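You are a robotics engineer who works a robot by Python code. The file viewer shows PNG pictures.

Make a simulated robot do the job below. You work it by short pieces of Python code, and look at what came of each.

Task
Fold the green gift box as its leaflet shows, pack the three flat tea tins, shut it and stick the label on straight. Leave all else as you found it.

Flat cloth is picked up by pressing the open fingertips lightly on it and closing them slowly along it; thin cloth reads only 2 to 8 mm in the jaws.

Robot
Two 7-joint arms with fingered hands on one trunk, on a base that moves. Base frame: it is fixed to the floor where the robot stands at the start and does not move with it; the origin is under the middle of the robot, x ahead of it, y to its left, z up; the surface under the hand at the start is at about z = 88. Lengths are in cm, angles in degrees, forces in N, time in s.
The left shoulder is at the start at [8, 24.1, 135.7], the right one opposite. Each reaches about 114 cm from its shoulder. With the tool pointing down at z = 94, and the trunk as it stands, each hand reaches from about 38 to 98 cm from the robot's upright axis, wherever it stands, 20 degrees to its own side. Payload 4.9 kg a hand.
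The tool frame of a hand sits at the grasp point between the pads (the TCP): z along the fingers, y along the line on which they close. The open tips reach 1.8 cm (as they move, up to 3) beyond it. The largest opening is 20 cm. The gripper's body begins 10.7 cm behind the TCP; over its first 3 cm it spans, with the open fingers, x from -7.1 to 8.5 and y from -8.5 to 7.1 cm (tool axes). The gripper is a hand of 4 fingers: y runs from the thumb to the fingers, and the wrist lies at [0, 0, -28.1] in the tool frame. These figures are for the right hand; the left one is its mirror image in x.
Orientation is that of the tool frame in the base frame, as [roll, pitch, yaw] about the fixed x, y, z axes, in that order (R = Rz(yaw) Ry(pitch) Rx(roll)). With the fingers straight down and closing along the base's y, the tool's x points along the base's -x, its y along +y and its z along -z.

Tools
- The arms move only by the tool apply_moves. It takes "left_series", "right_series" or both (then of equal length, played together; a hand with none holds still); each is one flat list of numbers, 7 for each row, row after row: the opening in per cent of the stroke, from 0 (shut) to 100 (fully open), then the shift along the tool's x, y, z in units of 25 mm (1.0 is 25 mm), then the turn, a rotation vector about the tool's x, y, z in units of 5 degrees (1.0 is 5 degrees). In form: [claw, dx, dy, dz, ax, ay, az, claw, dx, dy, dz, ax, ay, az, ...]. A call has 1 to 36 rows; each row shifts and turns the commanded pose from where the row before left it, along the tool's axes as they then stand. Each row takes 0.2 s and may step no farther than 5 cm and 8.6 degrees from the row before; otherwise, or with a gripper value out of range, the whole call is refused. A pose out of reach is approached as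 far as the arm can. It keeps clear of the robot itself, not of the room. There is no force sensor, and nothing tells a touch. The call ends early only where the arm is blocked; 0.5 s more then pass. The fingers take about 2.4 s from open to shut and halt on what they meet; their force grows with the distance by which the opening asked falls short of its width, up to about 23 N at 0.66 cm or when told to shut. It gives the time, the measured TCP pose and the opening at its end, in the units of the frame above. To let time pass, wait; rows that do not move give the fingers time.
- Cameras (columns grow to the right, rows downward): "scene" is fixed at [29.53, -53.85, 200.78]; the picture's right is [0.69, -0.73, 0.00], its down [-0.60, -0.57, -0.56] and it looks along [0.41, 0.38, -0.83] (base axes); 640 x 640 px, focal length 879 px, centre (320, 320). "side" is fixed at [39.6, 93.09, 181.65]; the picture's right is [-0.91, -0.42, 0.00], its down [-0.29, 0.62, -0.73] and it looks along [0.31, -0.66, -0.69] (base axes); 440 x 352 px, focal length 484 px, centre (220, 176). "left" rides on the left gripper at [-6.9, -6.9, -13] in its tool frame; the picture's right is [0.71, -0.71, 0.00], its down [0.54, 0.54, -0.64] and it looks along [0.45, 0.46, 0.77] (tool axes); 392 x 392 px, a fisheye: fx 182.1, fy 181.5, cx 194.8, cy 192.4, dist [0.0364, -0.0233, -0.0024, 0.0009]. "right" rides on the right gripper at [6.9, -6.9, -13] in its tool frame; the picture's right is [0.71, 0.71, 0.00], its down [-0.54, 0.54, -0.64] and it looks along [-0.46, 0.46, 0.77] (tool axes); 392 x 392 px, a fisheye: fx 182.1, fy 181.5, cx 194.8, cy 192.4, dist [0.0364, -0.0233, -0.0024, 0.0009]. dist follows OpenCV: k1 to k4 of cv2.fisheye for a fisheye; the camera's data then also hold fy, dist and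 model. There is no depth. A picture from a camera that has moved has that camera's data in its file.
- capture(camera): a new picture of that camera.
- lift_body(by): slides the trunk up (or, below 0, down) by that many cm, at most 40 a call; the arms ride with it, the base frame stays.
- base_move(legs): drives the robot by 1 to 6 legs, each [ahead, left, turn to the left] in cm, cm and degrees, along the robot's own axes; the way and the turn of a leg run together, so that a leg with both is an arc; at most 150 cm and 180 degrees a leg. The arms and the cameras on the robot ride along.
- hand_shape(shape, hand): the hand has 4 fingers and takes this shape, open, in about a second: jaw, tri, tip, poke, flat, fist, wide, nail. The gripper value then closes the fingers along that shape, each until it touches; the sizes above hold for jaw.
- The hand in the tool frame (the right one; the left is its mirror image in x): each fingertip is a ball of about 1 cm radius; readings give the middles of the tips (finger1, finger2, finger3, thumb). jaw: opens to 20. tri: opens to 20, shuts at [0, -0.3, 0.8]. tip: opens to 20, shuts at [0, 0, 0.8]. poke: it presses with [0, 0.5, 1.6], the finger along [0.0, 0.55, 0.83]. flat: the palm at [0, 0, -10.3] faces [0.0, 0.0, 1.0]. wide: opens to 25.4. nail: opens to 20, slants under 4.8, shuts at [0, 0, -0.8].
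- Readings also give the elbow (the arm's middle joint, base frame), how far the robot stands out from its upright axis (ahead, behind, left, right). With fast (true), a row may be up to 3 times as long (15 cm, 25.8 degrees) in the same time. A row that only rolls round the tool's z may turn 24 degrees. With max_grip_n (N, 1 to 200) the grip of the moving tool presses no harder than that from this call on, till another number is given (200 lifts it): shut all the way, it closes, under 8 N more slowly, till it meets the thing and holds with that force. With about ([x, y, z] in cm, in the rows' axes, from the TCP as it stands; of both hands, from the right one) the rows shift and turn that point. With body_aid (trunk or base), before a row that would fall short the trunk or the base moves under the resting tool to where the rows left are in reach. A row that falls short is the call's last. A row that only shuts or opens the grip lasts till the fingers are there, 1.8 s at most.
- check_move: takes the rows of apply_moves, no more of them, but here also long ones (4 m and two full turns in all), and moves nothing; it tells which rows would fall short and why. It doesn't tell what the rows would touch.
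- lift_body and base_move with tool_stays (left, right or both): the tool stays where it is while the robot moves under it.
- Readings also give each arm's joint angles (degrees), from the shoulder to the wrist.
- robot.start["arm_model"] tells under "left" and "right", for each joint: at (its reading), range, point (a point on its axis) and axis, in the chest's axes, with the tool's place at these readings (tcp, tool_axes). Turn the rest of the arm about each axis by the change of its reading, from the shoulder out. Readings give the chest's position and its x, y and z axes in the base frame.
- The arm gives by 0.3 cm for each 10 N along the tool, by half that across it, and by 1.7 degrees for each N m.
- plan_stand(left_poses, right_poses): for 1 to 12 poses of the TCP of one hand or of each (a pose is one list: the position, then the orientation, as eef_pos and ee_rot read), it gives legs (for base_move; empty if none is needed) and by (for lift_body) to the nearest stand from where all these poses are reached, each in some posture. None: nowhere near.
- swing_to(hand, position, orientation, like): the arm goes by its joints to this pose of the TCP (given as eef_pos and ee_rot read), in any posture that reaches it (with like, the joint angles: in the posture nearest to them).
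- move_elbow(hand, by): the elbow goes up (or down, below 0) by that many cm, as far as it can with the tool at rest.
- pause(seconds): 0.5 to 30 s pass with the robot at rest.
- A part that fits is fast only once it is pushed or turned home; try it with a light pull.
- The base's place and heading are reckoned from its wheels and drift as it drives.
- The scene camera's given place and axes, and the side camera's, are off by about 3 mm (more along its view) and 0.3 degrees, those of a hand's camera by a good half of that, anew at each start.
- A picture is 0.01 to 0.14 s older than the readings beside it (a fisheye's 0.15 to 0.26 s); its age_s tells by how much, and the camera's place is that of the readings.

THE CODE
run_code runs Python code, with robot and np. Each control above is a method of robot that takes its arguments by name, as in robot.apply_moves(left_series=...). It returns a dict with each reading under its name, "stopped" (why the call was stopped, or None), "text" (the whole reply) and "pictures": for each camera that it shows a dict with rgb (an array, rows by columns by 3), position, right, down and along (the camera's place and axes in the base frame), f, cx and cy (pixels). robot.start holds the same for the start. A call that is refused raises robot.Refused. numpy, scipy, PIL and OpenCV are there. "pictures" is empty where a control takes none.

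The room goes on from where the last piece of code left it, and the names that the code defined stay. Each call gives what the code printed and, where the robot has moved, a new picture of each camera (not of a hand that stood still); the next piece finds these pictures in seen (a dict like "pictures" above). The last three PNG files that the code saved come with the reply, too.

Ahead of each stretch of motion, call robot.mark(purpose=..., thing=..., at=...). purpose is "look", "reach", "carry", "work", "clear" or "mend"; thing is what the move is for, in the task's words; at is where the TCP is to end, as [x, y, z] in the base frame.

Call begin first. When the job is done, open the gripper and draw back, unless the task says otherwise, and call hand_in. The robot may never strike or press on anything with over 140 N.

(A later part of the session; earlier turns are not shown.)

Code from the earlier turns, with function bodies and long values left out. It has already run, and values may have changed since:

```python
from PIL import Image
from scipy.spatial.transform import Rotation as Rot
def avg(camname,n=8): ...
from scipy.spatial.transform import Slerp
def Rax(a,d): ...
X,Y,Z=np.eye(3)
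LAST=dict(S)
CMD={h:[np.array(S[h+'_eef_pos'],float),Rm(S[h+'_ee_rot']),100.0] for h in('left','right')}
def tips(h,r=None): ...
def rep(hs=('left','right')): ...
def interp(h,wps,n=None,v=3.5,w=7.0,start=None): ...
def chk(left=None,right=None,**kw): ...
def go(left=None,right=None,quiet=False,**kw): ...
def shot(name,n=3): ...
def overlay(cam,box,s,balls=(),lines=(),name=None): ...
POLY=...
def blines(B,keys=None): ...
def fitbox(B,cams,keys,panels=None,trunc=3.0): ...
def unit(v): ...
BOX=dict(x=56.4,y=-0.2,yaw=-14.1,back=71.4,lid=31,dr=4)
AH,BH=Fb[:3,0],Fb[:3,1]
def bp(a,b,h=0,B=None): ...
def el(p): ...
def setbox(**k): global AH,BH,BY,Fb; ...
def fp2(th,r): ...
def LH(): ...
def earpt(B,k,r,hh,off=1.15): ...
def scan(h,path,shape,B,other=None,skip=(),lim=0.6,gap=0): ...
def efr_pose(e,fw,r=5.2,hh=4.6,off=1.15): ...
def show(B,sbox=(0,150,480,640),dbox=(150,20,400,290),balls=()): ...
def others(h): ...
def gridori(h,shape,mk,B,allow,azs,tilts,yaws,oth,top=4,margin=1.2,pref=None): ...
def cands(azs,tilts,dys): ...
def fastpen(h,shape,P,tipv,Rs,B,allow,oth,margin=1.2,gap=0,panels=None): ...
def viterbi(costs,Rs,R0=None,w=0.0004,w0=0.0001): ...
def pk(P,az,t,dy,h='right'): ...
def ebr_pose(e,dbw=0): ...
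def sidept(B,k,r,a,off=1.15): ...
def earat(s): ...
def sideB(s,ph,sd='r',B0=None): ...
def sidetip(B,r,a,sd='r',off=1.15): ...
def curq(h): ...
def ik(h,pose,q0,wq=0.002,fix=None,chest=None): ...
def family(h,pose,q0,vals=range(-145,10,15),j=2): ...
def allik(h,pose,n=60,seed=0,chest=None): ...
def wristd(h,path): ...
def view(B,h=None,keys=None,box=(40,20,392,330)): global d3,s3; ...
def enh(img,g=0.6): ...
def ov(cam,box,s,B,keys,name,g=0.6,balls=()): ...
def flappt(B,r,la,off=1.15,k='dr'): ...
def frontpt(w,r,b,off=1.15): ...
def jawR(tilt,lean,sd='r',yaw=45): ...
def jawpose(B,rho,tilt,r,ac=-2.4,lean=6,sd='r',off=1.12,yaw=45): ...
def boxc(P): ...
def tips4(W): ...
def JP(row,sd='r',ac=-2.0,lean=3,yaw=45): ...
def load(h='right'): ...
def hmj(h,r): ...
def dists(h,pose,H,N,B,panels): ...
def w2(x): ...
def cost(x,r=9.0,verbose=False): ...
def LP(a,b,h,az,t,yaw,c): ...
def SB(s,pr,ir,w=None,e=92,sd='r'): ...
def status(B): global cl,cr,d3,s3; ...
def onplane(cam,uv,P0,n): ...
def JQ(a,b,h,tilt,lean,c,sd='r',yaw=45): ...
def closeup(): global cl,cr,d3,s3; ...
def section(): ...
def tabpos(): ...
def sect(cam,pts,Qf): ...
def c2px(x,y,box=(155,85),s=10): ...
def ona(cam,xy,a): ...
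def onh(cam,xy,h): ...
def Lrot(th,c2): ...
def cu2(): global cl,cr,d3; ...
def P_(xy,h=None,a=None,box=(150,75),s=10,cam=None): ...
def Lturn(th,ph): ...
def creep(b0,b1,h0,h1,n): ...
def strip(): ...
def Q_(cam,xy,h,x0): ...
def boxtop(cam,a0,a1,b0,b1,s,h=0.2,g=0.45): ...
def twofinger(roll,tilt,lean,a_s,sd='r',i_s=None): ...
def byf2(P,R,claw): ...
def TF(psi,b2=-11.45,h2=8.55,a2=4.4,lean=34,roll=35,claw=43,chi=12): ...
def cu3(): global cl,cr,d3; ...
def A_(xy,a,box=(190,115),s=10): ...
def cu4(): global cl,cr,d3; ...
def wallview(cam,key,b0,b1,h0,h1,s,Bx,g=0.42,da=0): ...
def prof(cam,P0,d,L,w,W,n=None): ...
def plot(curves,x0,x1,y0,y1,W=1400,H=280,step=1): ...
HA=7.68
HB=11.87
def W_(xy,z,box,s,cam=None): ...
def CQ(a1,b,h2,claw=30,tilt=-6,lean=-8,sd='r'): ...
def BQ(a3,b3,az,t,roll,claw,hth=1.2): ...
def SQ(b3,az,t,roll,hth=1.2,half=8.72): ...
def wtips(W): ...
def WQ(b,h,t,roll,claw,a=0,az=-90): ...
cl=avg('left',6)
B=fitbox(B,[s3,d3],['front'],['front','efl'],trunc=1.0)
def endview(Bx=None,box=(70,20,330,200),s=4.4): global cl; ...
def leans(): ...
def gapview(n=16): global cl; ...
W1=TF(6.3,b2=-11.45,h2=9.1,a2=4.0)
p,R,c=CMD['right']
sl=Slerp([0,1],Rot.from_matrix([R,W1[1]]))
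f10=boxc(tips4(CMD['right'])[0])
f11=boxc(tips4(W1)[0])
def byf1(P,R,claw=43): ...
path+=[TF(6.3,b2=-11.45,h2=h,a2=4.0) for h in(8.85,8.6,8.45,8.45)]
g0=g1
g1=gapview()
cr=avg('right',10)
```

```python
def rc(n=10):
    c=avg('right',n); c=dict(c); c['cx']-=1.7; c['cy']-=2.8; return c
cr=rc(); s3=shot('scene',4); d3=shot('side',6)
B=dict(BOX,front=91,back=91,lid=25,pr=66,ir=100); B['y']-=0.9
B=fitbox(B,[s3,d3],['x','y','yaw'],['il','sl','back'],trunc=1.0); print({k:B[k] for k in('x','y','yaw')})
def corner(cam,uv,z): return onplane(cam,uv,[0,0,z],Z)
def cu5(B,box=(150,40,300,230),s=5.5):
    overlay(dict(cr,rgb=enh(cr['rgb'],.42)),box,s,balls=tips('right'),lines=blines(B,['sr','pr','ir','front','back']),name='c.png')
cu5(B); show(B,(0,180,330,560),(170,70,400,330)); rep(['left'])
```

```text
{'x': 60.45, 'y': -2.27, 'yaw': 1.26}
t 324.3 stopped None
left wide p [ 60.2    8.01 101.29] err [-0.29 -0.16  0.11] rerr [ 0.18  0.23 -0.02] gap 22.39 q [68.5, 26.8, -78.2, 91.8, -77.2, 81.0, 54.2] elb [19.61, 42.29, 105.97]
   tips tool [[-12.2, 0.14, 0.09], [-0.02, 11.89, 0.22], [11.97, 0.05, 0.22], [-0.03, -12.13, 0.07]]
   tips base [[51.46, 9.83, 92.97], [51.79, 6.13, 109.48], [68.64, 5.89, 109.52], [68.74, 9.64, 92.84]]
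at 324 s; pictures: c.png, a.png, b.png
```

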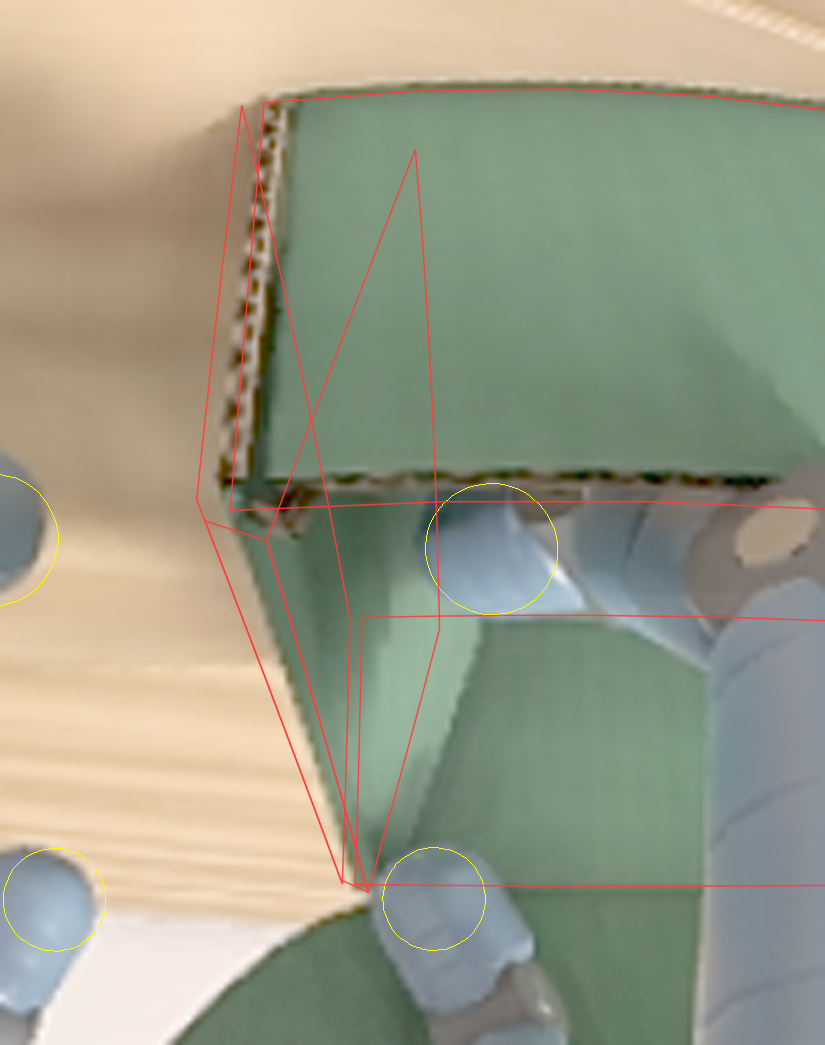

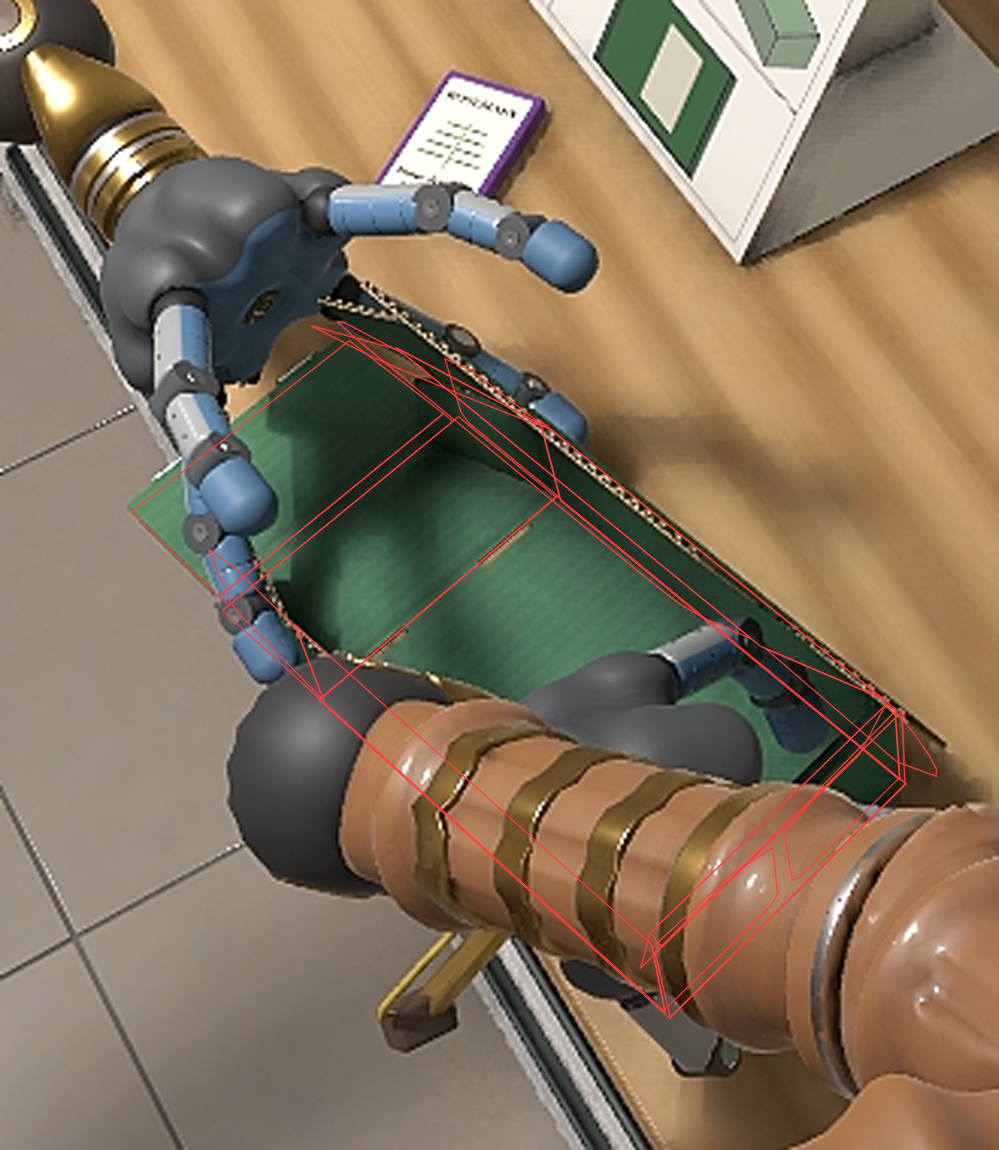

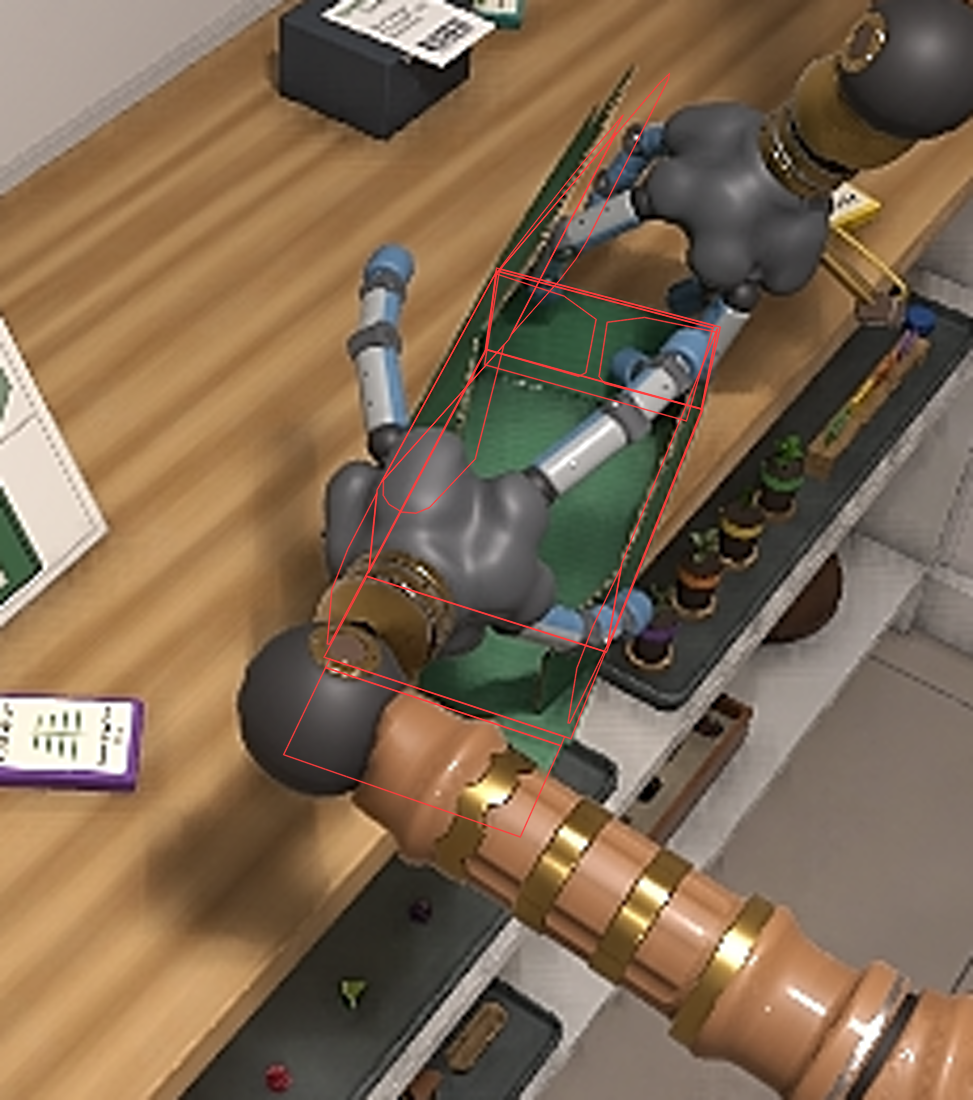

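```python
setbox(x=60.45,y=-1.88,yaw=1.26,front=91,back=91,lid=22,efl=22,ebl=22)
print([boxc(t).round(2) for t in tips('right')],[boxc(t).round(2) for t in tips('left')])
path=interp('right',[TF(-0.5,b2=-10.7,h2=9.05,a2=4.0),TF(-3.5,b2=-11.42,h2=9.1,a2=4.3)],n=5)+[TF(-3.5,b2=-11.42,h2=h,a2=4.3) for h in(8.8,8.55,8.4,8.4)]
robot.mark(purpose='reach',thing='spine of the right side wall',at=[float(v) for v in path[-1][0]])
go(right=path)
print([boxc(t).round(2) for t in tips('right')],[boxc(t).round(2) for t in tips4(CMD['right'])],[boxc(t).round(2) for t in tips('left')])
g0=g1; g1=gapview(); Image.fromarray(np.hstack([g0,g1])).save('a.png')
cr=rc(); cu5(dict(BOX,pr=66,ir=102),(170,105,270,220),9)
```

```text
[array([-2.69, -9.07,  4.73]), array([  3.45, -10.01,   8.65]), array([  2.07, -17.23,   9.13]), array([ -4.22, -16.4 ,   5.12])] [array([-8.73, 11.91,  4.87]), array([-8.49,  8.2 , 21.38]), array([ 8.35,  7.59, 21.42]), array([ 8.55, 11.34,  4.74])]
t 327.1 stopped None
right jaw p [ 60.25 -15.65  95.49] err [-0.18  0.16  0.16] rerr [ 0.16 -0.19 -0.04] gap 8.55 q [31.4, 87.5, -128.7, 123.3, 35.8, -81.4, 80.4] elb [47.68, -44.45, 140.97]
   tips tool [[5.3, 0.06, 0.92], [-0.01, 5.26, 0.83], [-5.21, 0.05, 0.83], [0.02, -5.33, 0.79]]
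   tips base [[58.85, -11.48, 92.4], [64.78, -13.07, 96.59], [62.6, -20.08, 97.13], [56.49, -18.62, 93.02]]
[array([-1.81, -9.56,  4.3 ]), array([  4.08, -11.28,   8.49]), array([  1.75, -18.24,   9.03]), array([ -4.33, -16.65,   4.92])] [array([-1.73, -9.75,  4.17]), array([  4.3 , -11.42,   8.3 ]), array([  1.94, -18.51,   8.88]), array([ -4.09, -16.84,   4.75])] [array([-8.43, 11.87,  4.9 ]), array([-8.47,  8.23, 21.38]), array([ 8.37,  7.58, 21.42]), array([ 8.58, 11.28,  4.76])]
at 327 s; pictures: scene, right, side, a.png, c.png
```

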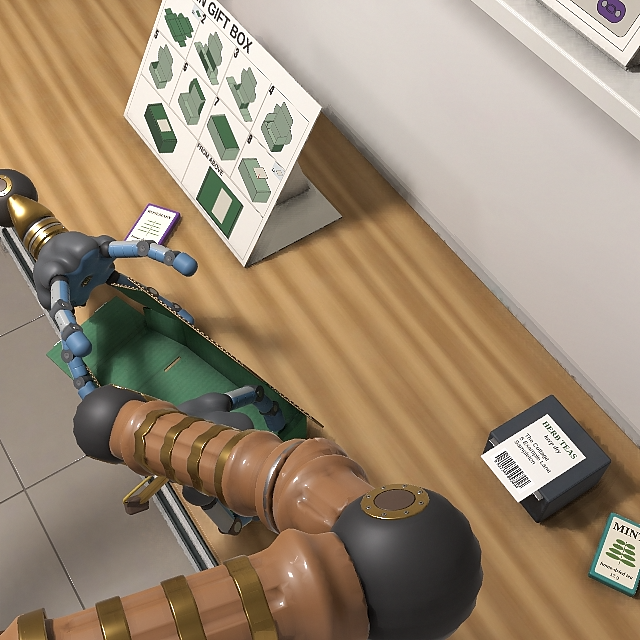

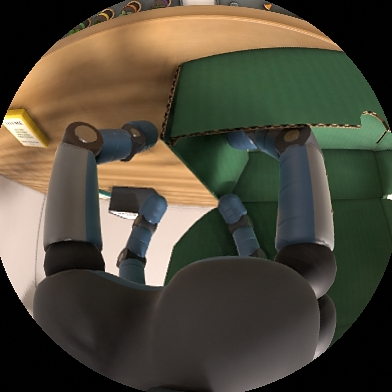

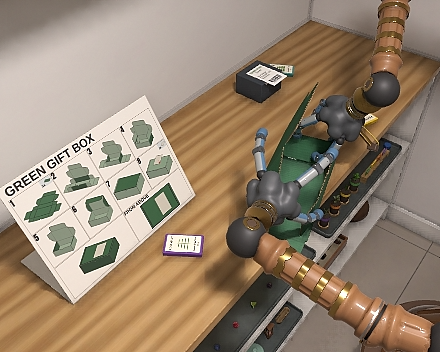

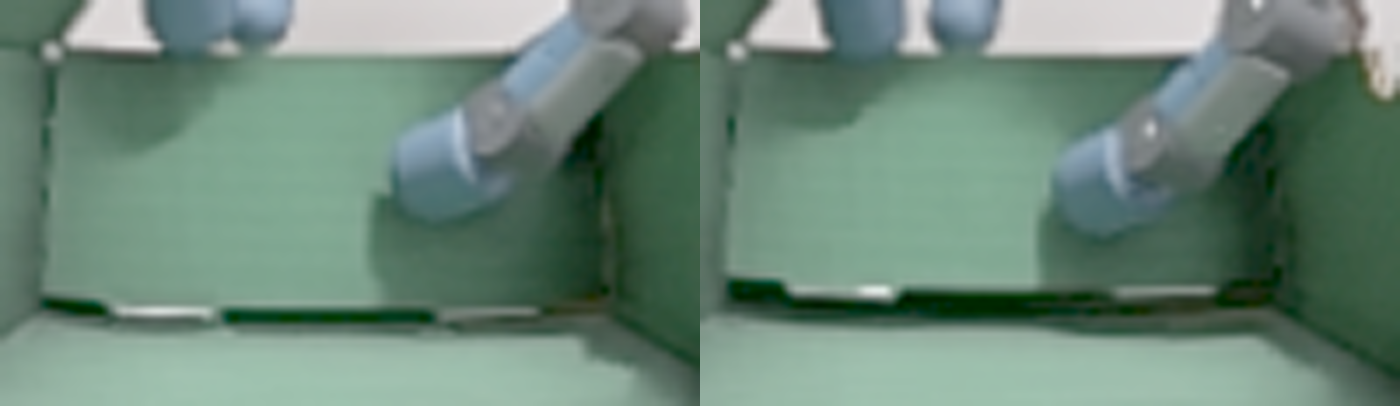

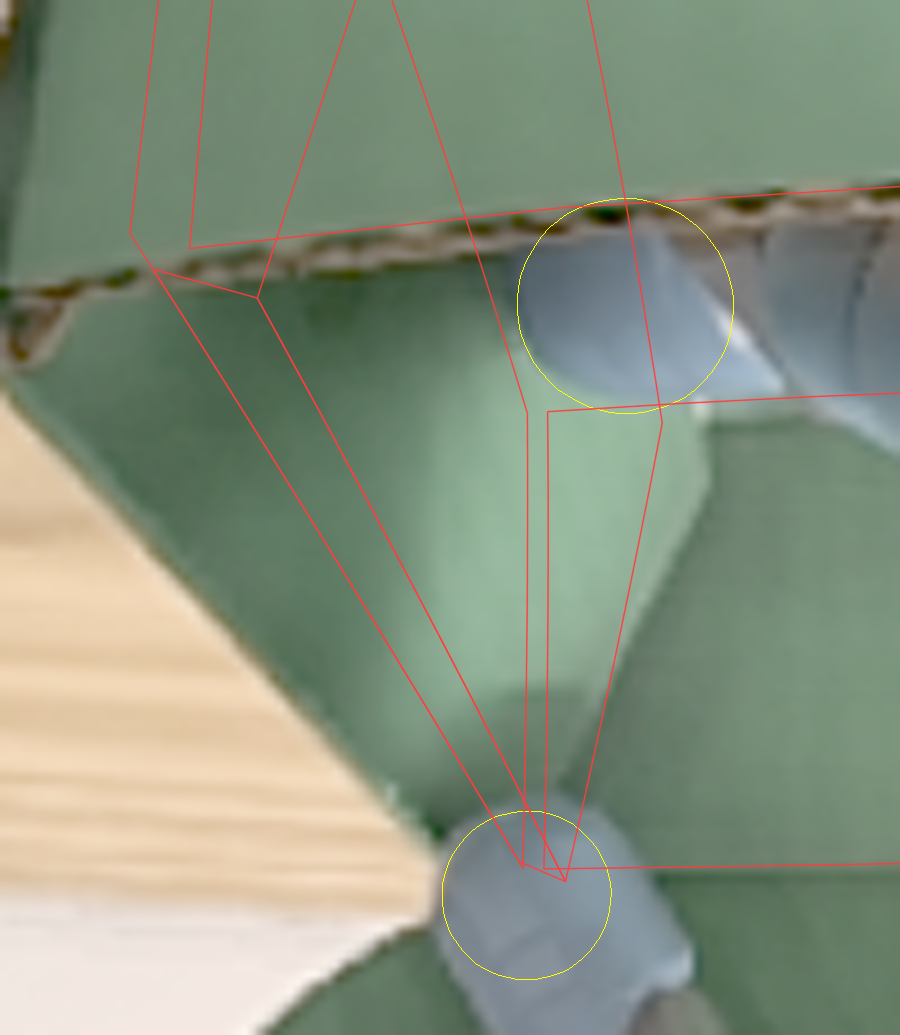

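```python
def rightend(pts):
    """box pose from the right camera: uv of outer wall's front-bottom corner and of a point on the front wall's bottom edge"""
    a=corner(cr,pts[0],88.1); b=corner(cr,pts[1],88.05); d=unit(b-a); yaw=np.degrees(np.arctan2(-d[0],d[1])); A_=Rax(Z,yaw)[:,0]
    c=a+A_*HA+d*HB; return dict(x=round(float(c[0]),2),y=round(float(c[1]),2),yaw=round(float(yaw),2))
s3=shot('scene',4); d3=shot('side',6)
B=dict(BOX,pr=66,ir=90); B['y']-=1.1; B['x']+=0.3
B=fitbox(B,[s3,d3],['x','y','yaw'],['il','sl','back'],trunc=1.0); print({k:B[k] for k in('x','y','yaw')})
print(rightend([(178.5,66),(300,55)]))
cu5(B,(140,30,310,230),5.5); endview(B)
```

```text
{'x': 60.83, 'y': -3.04, 'yaw': 2.9}
{'x': 61.53, 'y': -3.59, 'yaw': -0.26}
at 327 s; pictures: c.png, a.png
```

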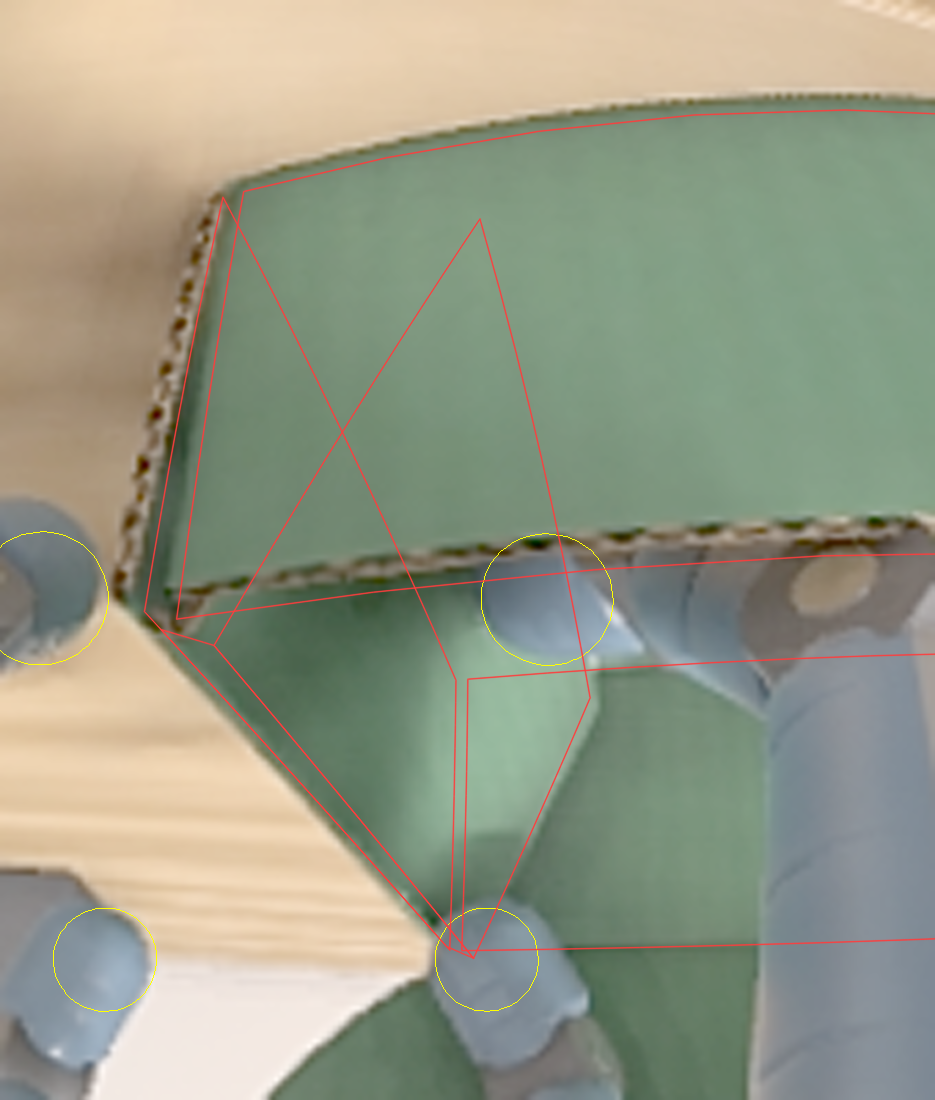

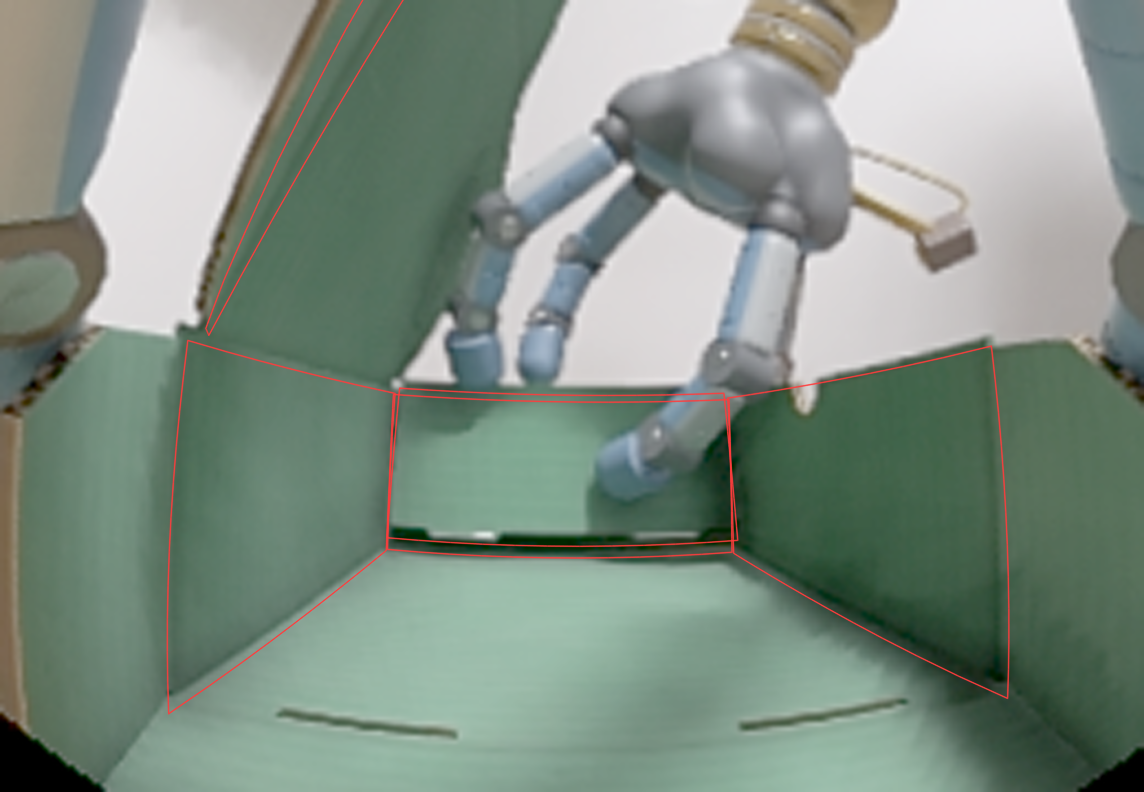

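```python
setbox(x=60.8,y=-3.1,yaw=2.9,front=90,back=90,sr=89)
print([boxc(t).round(2) for t in tips('right')])
path=interp('right',[TF(-9,b2=-10.45,h2=9.1,a2=3.7),TF(-16,b2=-11.45,h2=9.2,a2=4.2)],n=6)
Bx=dict(BOX,pr=62,ir=92)
scan('right',path,'jaw',Bx,other=('left',CMD['left'],'wide',22),skip=('/e',),lim=0.4,gap=8.6)
robot.mark(purpose='reach',thing='spine of the right side wall',at=[float(v) for v in path[-1][0]])
go(right=path)
print([boxc(t).round(2) for t in tips('right')],[boxc(t).round(2) for t in tips4(CMD['right'])],[boxc(t).round(2) for t in tips('left')])
cr=rc(); cu5(Bx,(135,105,270,220),7.5)
```

```text
[array([-2.37, -8.27,  4.3 ]), array([  3.47, -10.16,   8.49]), array([  0.94, -17.05,   9.03]), array([ -5.09, -15.28,   4.92])]
0 [ 60.4 -15.7  95.6] f2_tip/pr:0.3 f1_tip/ir:0.1 f2_tip/ir:0.3
2 [ 60.3 -15.7  96.1] f2/lid:0.3
3 [ 60.4 -15.7  96.1] f2/lid:0.1
4 [ 60.5 -15.9  96.1] f2/lid:-0.2 f2_tip/pr:0.4 f1_tip/ir:0.3 f2_tip/ir:0.4
5 [ 60.6 -16.   96.1] f2/lid:-0.3 f2_tip/pr:0.4 f1_tip/ir:0.2 f2_tip/ir:0.4
t 328.6 stopped None
right jaw p [ 60.27 -15.87  96.42] err [-0.33  0.15  0.29] rerr [ 0.29  0.38 -0.04] gap 8.57 q [30.1, 85.6, -124.8, 120.4, 42.3, -87.3, 85.5] elb [48.08, -43.41, 140.0]
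   tips tool [[5.31, 0.04, 0.82], [-0.01, 5.26, 0.83], [-5.21, 0.05, 0.83], [0.02, -5.33, 0.79]]
   tips base [[59.59, -11.47, 93.42], [65.21, -14.2, 97.47], [61.76, -20.67, 98.03], [55.99, -18.07, 93.99]]
[array([-1.64, -8.29,  5.32]), array([  3.85, -11.3 ,   9.37]), array([  0.07, -17.6 ,   9.93]), array([ -5.56, -14.71,   5.89])] [array([-1.32, -8.51,  4.97]), array([  4.2 , -11.45,   9.1 ]), array([  0.36, -17.86,   9.68]), array([ -5.17, -14.92,   5.55])] [array([-8.37, 13.34,  4.89]), array([-8.52,  9.71, 21.37]), array([ 8.29,  8.58, 21.41]), array([ 8.61, 12.27,  4.75])]
at 329 s; pictures: scene, right, side, c.png
```

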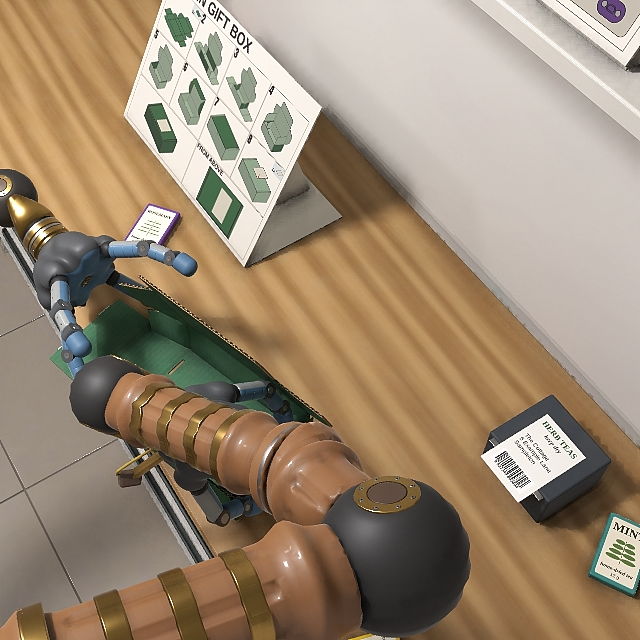

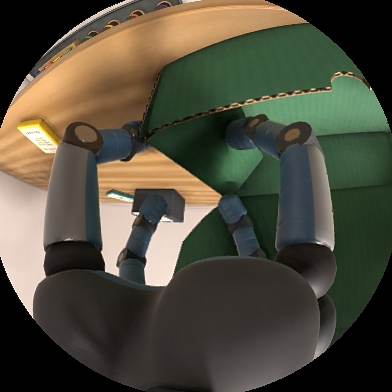

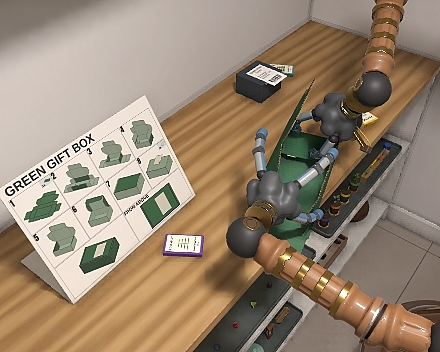

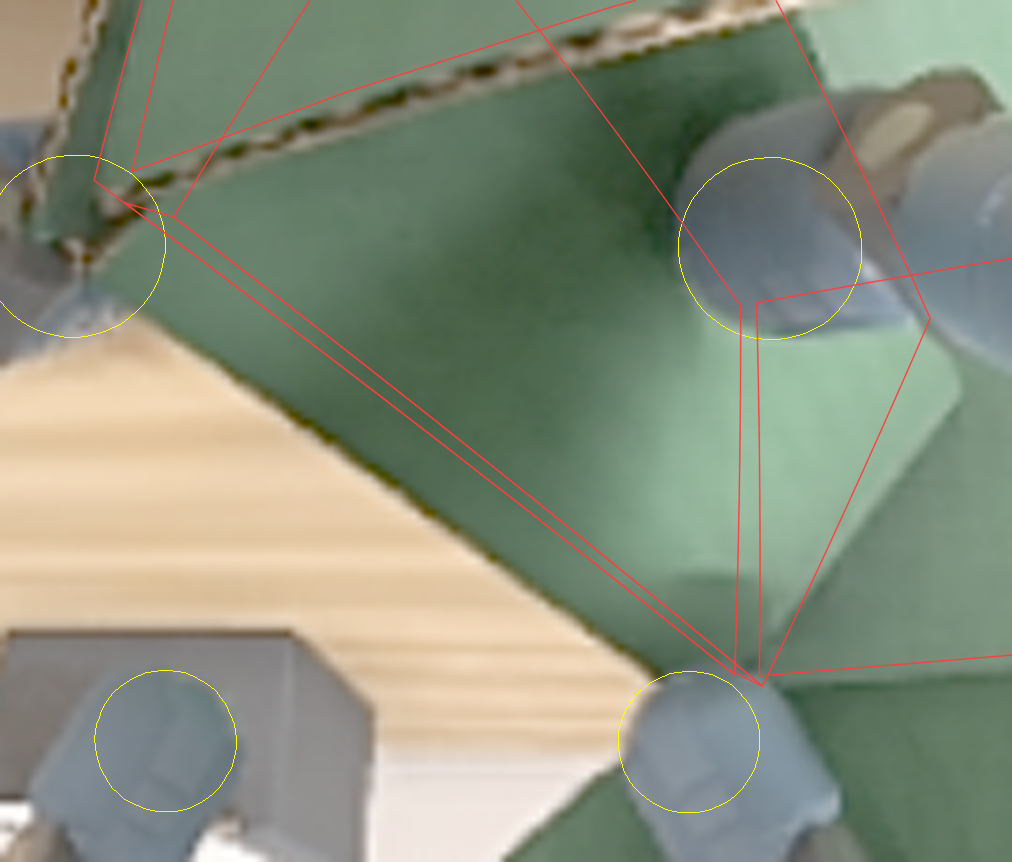

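```python
s3=shot('scene',6); d3=shot('side',8)
B=dict(BOX,pr=40,ir=107,sr=85,efl=35,ebl=35); B['y']-=0.4
B=fitbox(B,[s3,d3],['x','y','yaw'],['il','sl'],trunc=1.0); print({k:B[k] for k in('x','y','yaw')})
for xy in[(130,315),(400,487),(655,678)]: print('ridge',[P_(xy,h,box=(135,105),s=7.5).tolist() for h in(7.95,8.15)])
print('outer bottom',boxc(corner(cr,(163,68),88.1)).round(2),'outer top',P_((28,215),7.4,box=(135,105),s=7.5))
cu5(B,(120,20,310,230),5); endview(B)
overlay(dict(d3,rgb=enh(d3['rgb'],.5)),(265,105,350,185),12,balls=tips('right'),lines=blines(B,['sr','pr','ir','front','back']),name='b.png');
```

```text
{'x': 60.77, 'y': -3.95, 'yaw': 2.86}
ridge [[-6.53, -12.5, 7.85], [-6.77, -12.23, 8.05]]
ridge [[-2.33, -12.34, 7.85], [-2.72, -12.08, 8.05]]
ridge [[5.62, -12.61, 7.85], [4.96, -12.33, 8.05]]
outer bottom [ -7.25 -12.63   0.  ] outer top [ -7.61 -12.86   7.3 ]
at 329 s; pictures: c.png, a.png, b.png
```

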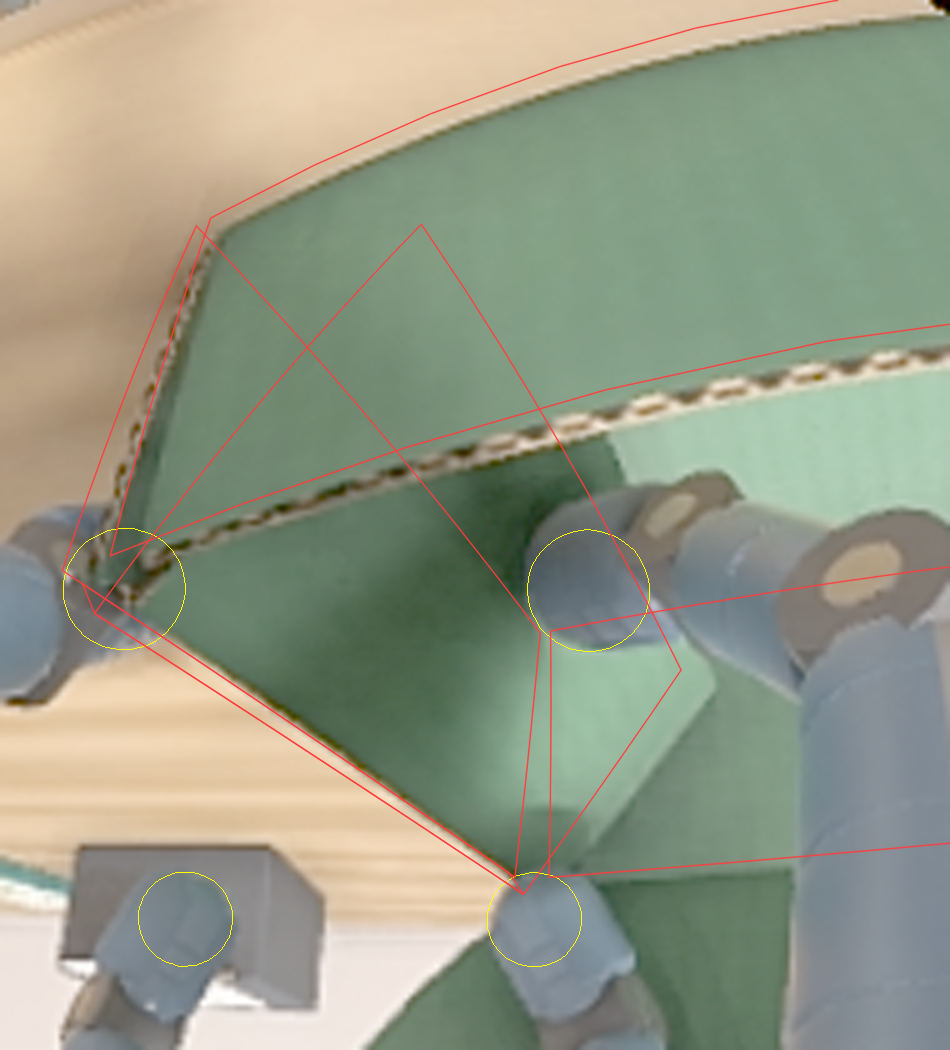

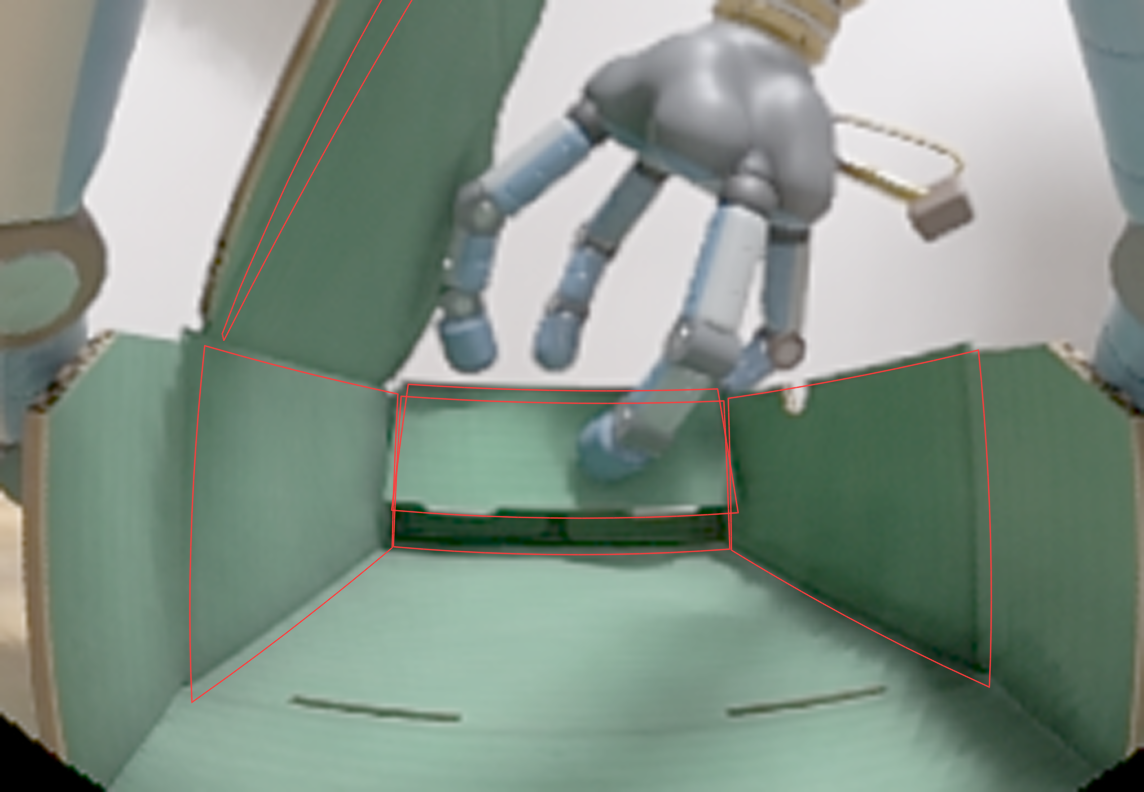

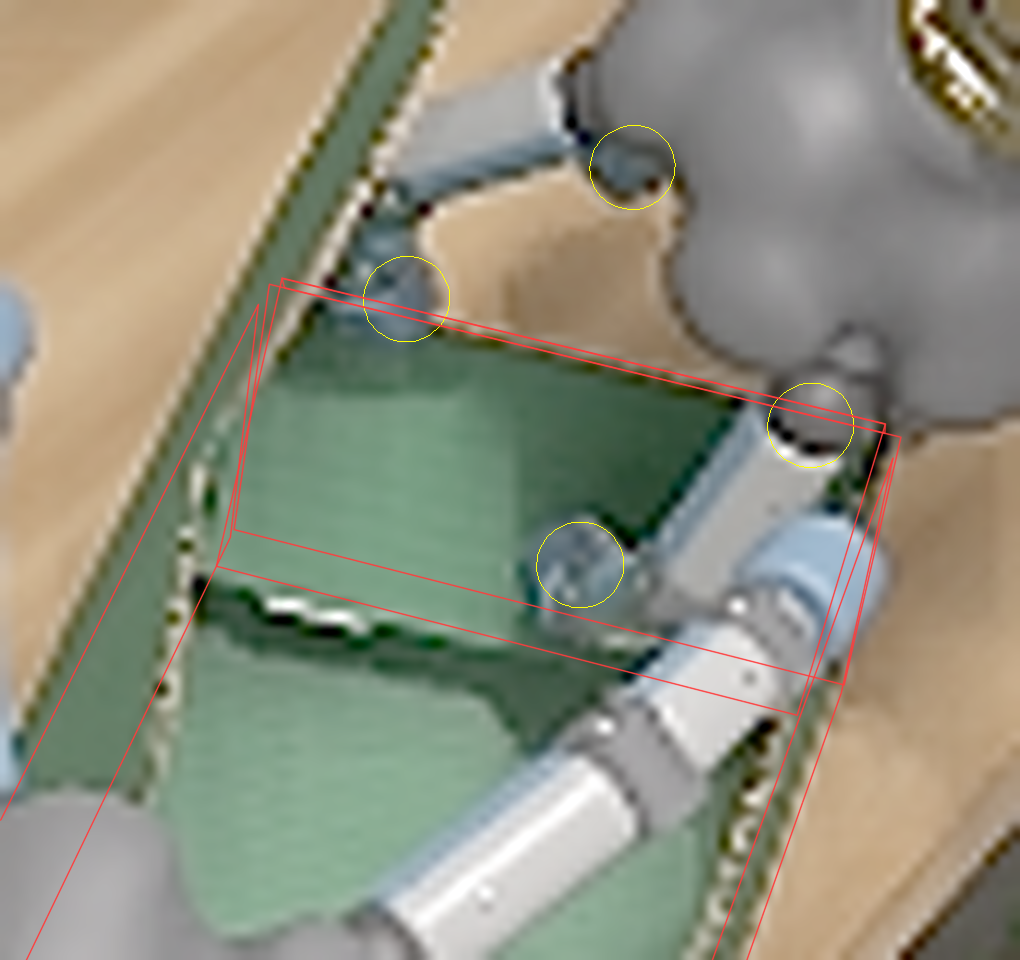

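```python
import inspect, time
s3=shot('scene',6); d3=shot('side',6); cl=avg('left',8); cr=rc()
setbox(x=61.0,y=-3.9,yaw=3.5)
B=dict(BOX,front=85,back=84,sr=88,pr=40,ir=107,efl=35,ebl=35)
Image.fromarray(s3['rgb'].astype('uint8')).resize((1100,1100),Image.LANCZOS).save('a.png')
Image.fromarray(d3['rgb'].astype('uint8')).resize((1100,880),Image.LANCZOS).save('b.png')
im=np.hstack([enh(cl['rgb'],.5),enh(cr['rgb'],.5)]).astype('uint8'); Image.fromarray(im).resize((1500,750),Image.LANCZOS).save('c.png')
for k in POLY: print(k,np.round(POLY[k],2).tolist())
print(LAST['text'] if 'text' in LAST else LAST.keys())
```

```text
base [[-7.74, -11.9], [7.74, -11.9], [7.74, 11.9], [-7.74, 11.9]]
front [[0.0, -11.55], [7.35, -11.55], [7.35, 11.55], [0.0, 11.55]]
back [[0.0, -11.55], [7.33, -11.55], [7.33, 11.55], [0.0, 11.55]]
lid [[0.0, -10.8], [15.07, -10.8], [15.07, 10.8], [0.0, 10.8]]
tuck [[0.0, -10.3], [5.0, -10.3], [6.3, -9.7], [6.73, -8.5], [6.73, 8.5], [6.3, 9.7], [5.0, 10.3], [0.0, 10.3]]
efl [[0.0, 0.3], [6.75, 0.3], [7.2, 0.8], [7.2, 5.6], [4.8, 6.78], [0.0, 7.05]]
efr [[0.0, -7.05], [4.8, -6.78], [7.2, -5.6], [7.2, -0.8], [6.75, -0.3], [0.0, -0.3]]
ebl [[0.0, -7.05], [4.8, -6.78], [7.2, -5.6], [7.2, -0.8], [6.75, -0.3], [0.0, -0.3]]
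ebr [[0.0, 0.3], [6.75, 0.3], [7.2, 0.8], [7.2, 5.6], [4.8, 6.78], [0.0, 7.05]]
dl [[0.0, -14.55], [6.4, -12.05], [6.4, -6.9], [5.7, -5.2], [4.4, -3.3], [2.6, -1.4], [1.3, -0.45], [0.0, -0.25]]
dr [[0.0, 0.25], [1.3, 0.45], [2.6, 1.4], [4.4, 3.3], [5.7, 5.2], [6.4, 6.9], [6.4, 12.05], [0.0, 14.55]]
sl [[0.0, -7.68], [7.28, -7.68], [7.28, 7.68], [0.0, 7.68]]
pl [[0.0, -7.3], [0.72, -7.3], [0.72, 7.3], [0.0, 7.3]]
il [[0.0, -7.3], [7.08, -7.1], [7.08, 7.1], [0.0, 7.3]]
sr [[0.0, -7.68], [7.28, -7.68], [7.28, 7.68], [0.0, 7.68]]
pr [[0.0, -7.3], [0.72, -7.3], [0.72, 7.3], [0.0, 7.3]]
ir [[0.0, -7.3], [7.08, -7.1], [7.08, 7.1], [0.0, 7.3]]
time_s: 328.6
left_eef_pos: [60.22, 8.03, 101.28]
left_ee_rot: [107.0, -43.5, -12.8]
left_finger_gap: 22.4
left_shape: wide
left_fingertips: [[-11.97, -0.02, 0.16], [-0.02, 11.89, 0.22], [11.97, 0.05, 0.22], [0.0, -12.11, 0.13]]
left_joint angles: [68.5, 26.7, -78.2, 91.5, -77.3, 81.0, 53.8]
left_elbow: [19.55, 42.11, 106.29]
right_eef_pos: [60.27, -15.87, 96.42]
right_ee_rot: [158.4, 26.0, 103.2]
right_finger_gap: 8.57
right_shape: jaw
right_fingertips: [[5.31, 0.04, 0.82], [-0.01, 5.26, 0.83], [-5.21, 0.05, 0.83], [0.02, -5.33, 0.79]]
right_joint angles: [30.1, 85.6, -124.8, 120.4, 42.3, -87.3, 85.5]
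right_elbow: [48.08, -43.41, 140.0]
right joints allow a turn about the tool's z of: [170.0, -280.0]
trunk travel left (down, up): [-47.5, 36.5]
robot x, y, heading: [0.25, -0.18, -0.2]
stands out: [70.7, 30.0, 50.0, 51.9]
chest position: [0.62, 0.07, 145.97]
chest axes: [[1.0, 0.0, -0.0041], [0.0, 1.0, -0.0004], [0.0041, 0.0004, 1.0]]
at 329 s; pictures: a.png, b.png, c.png
```

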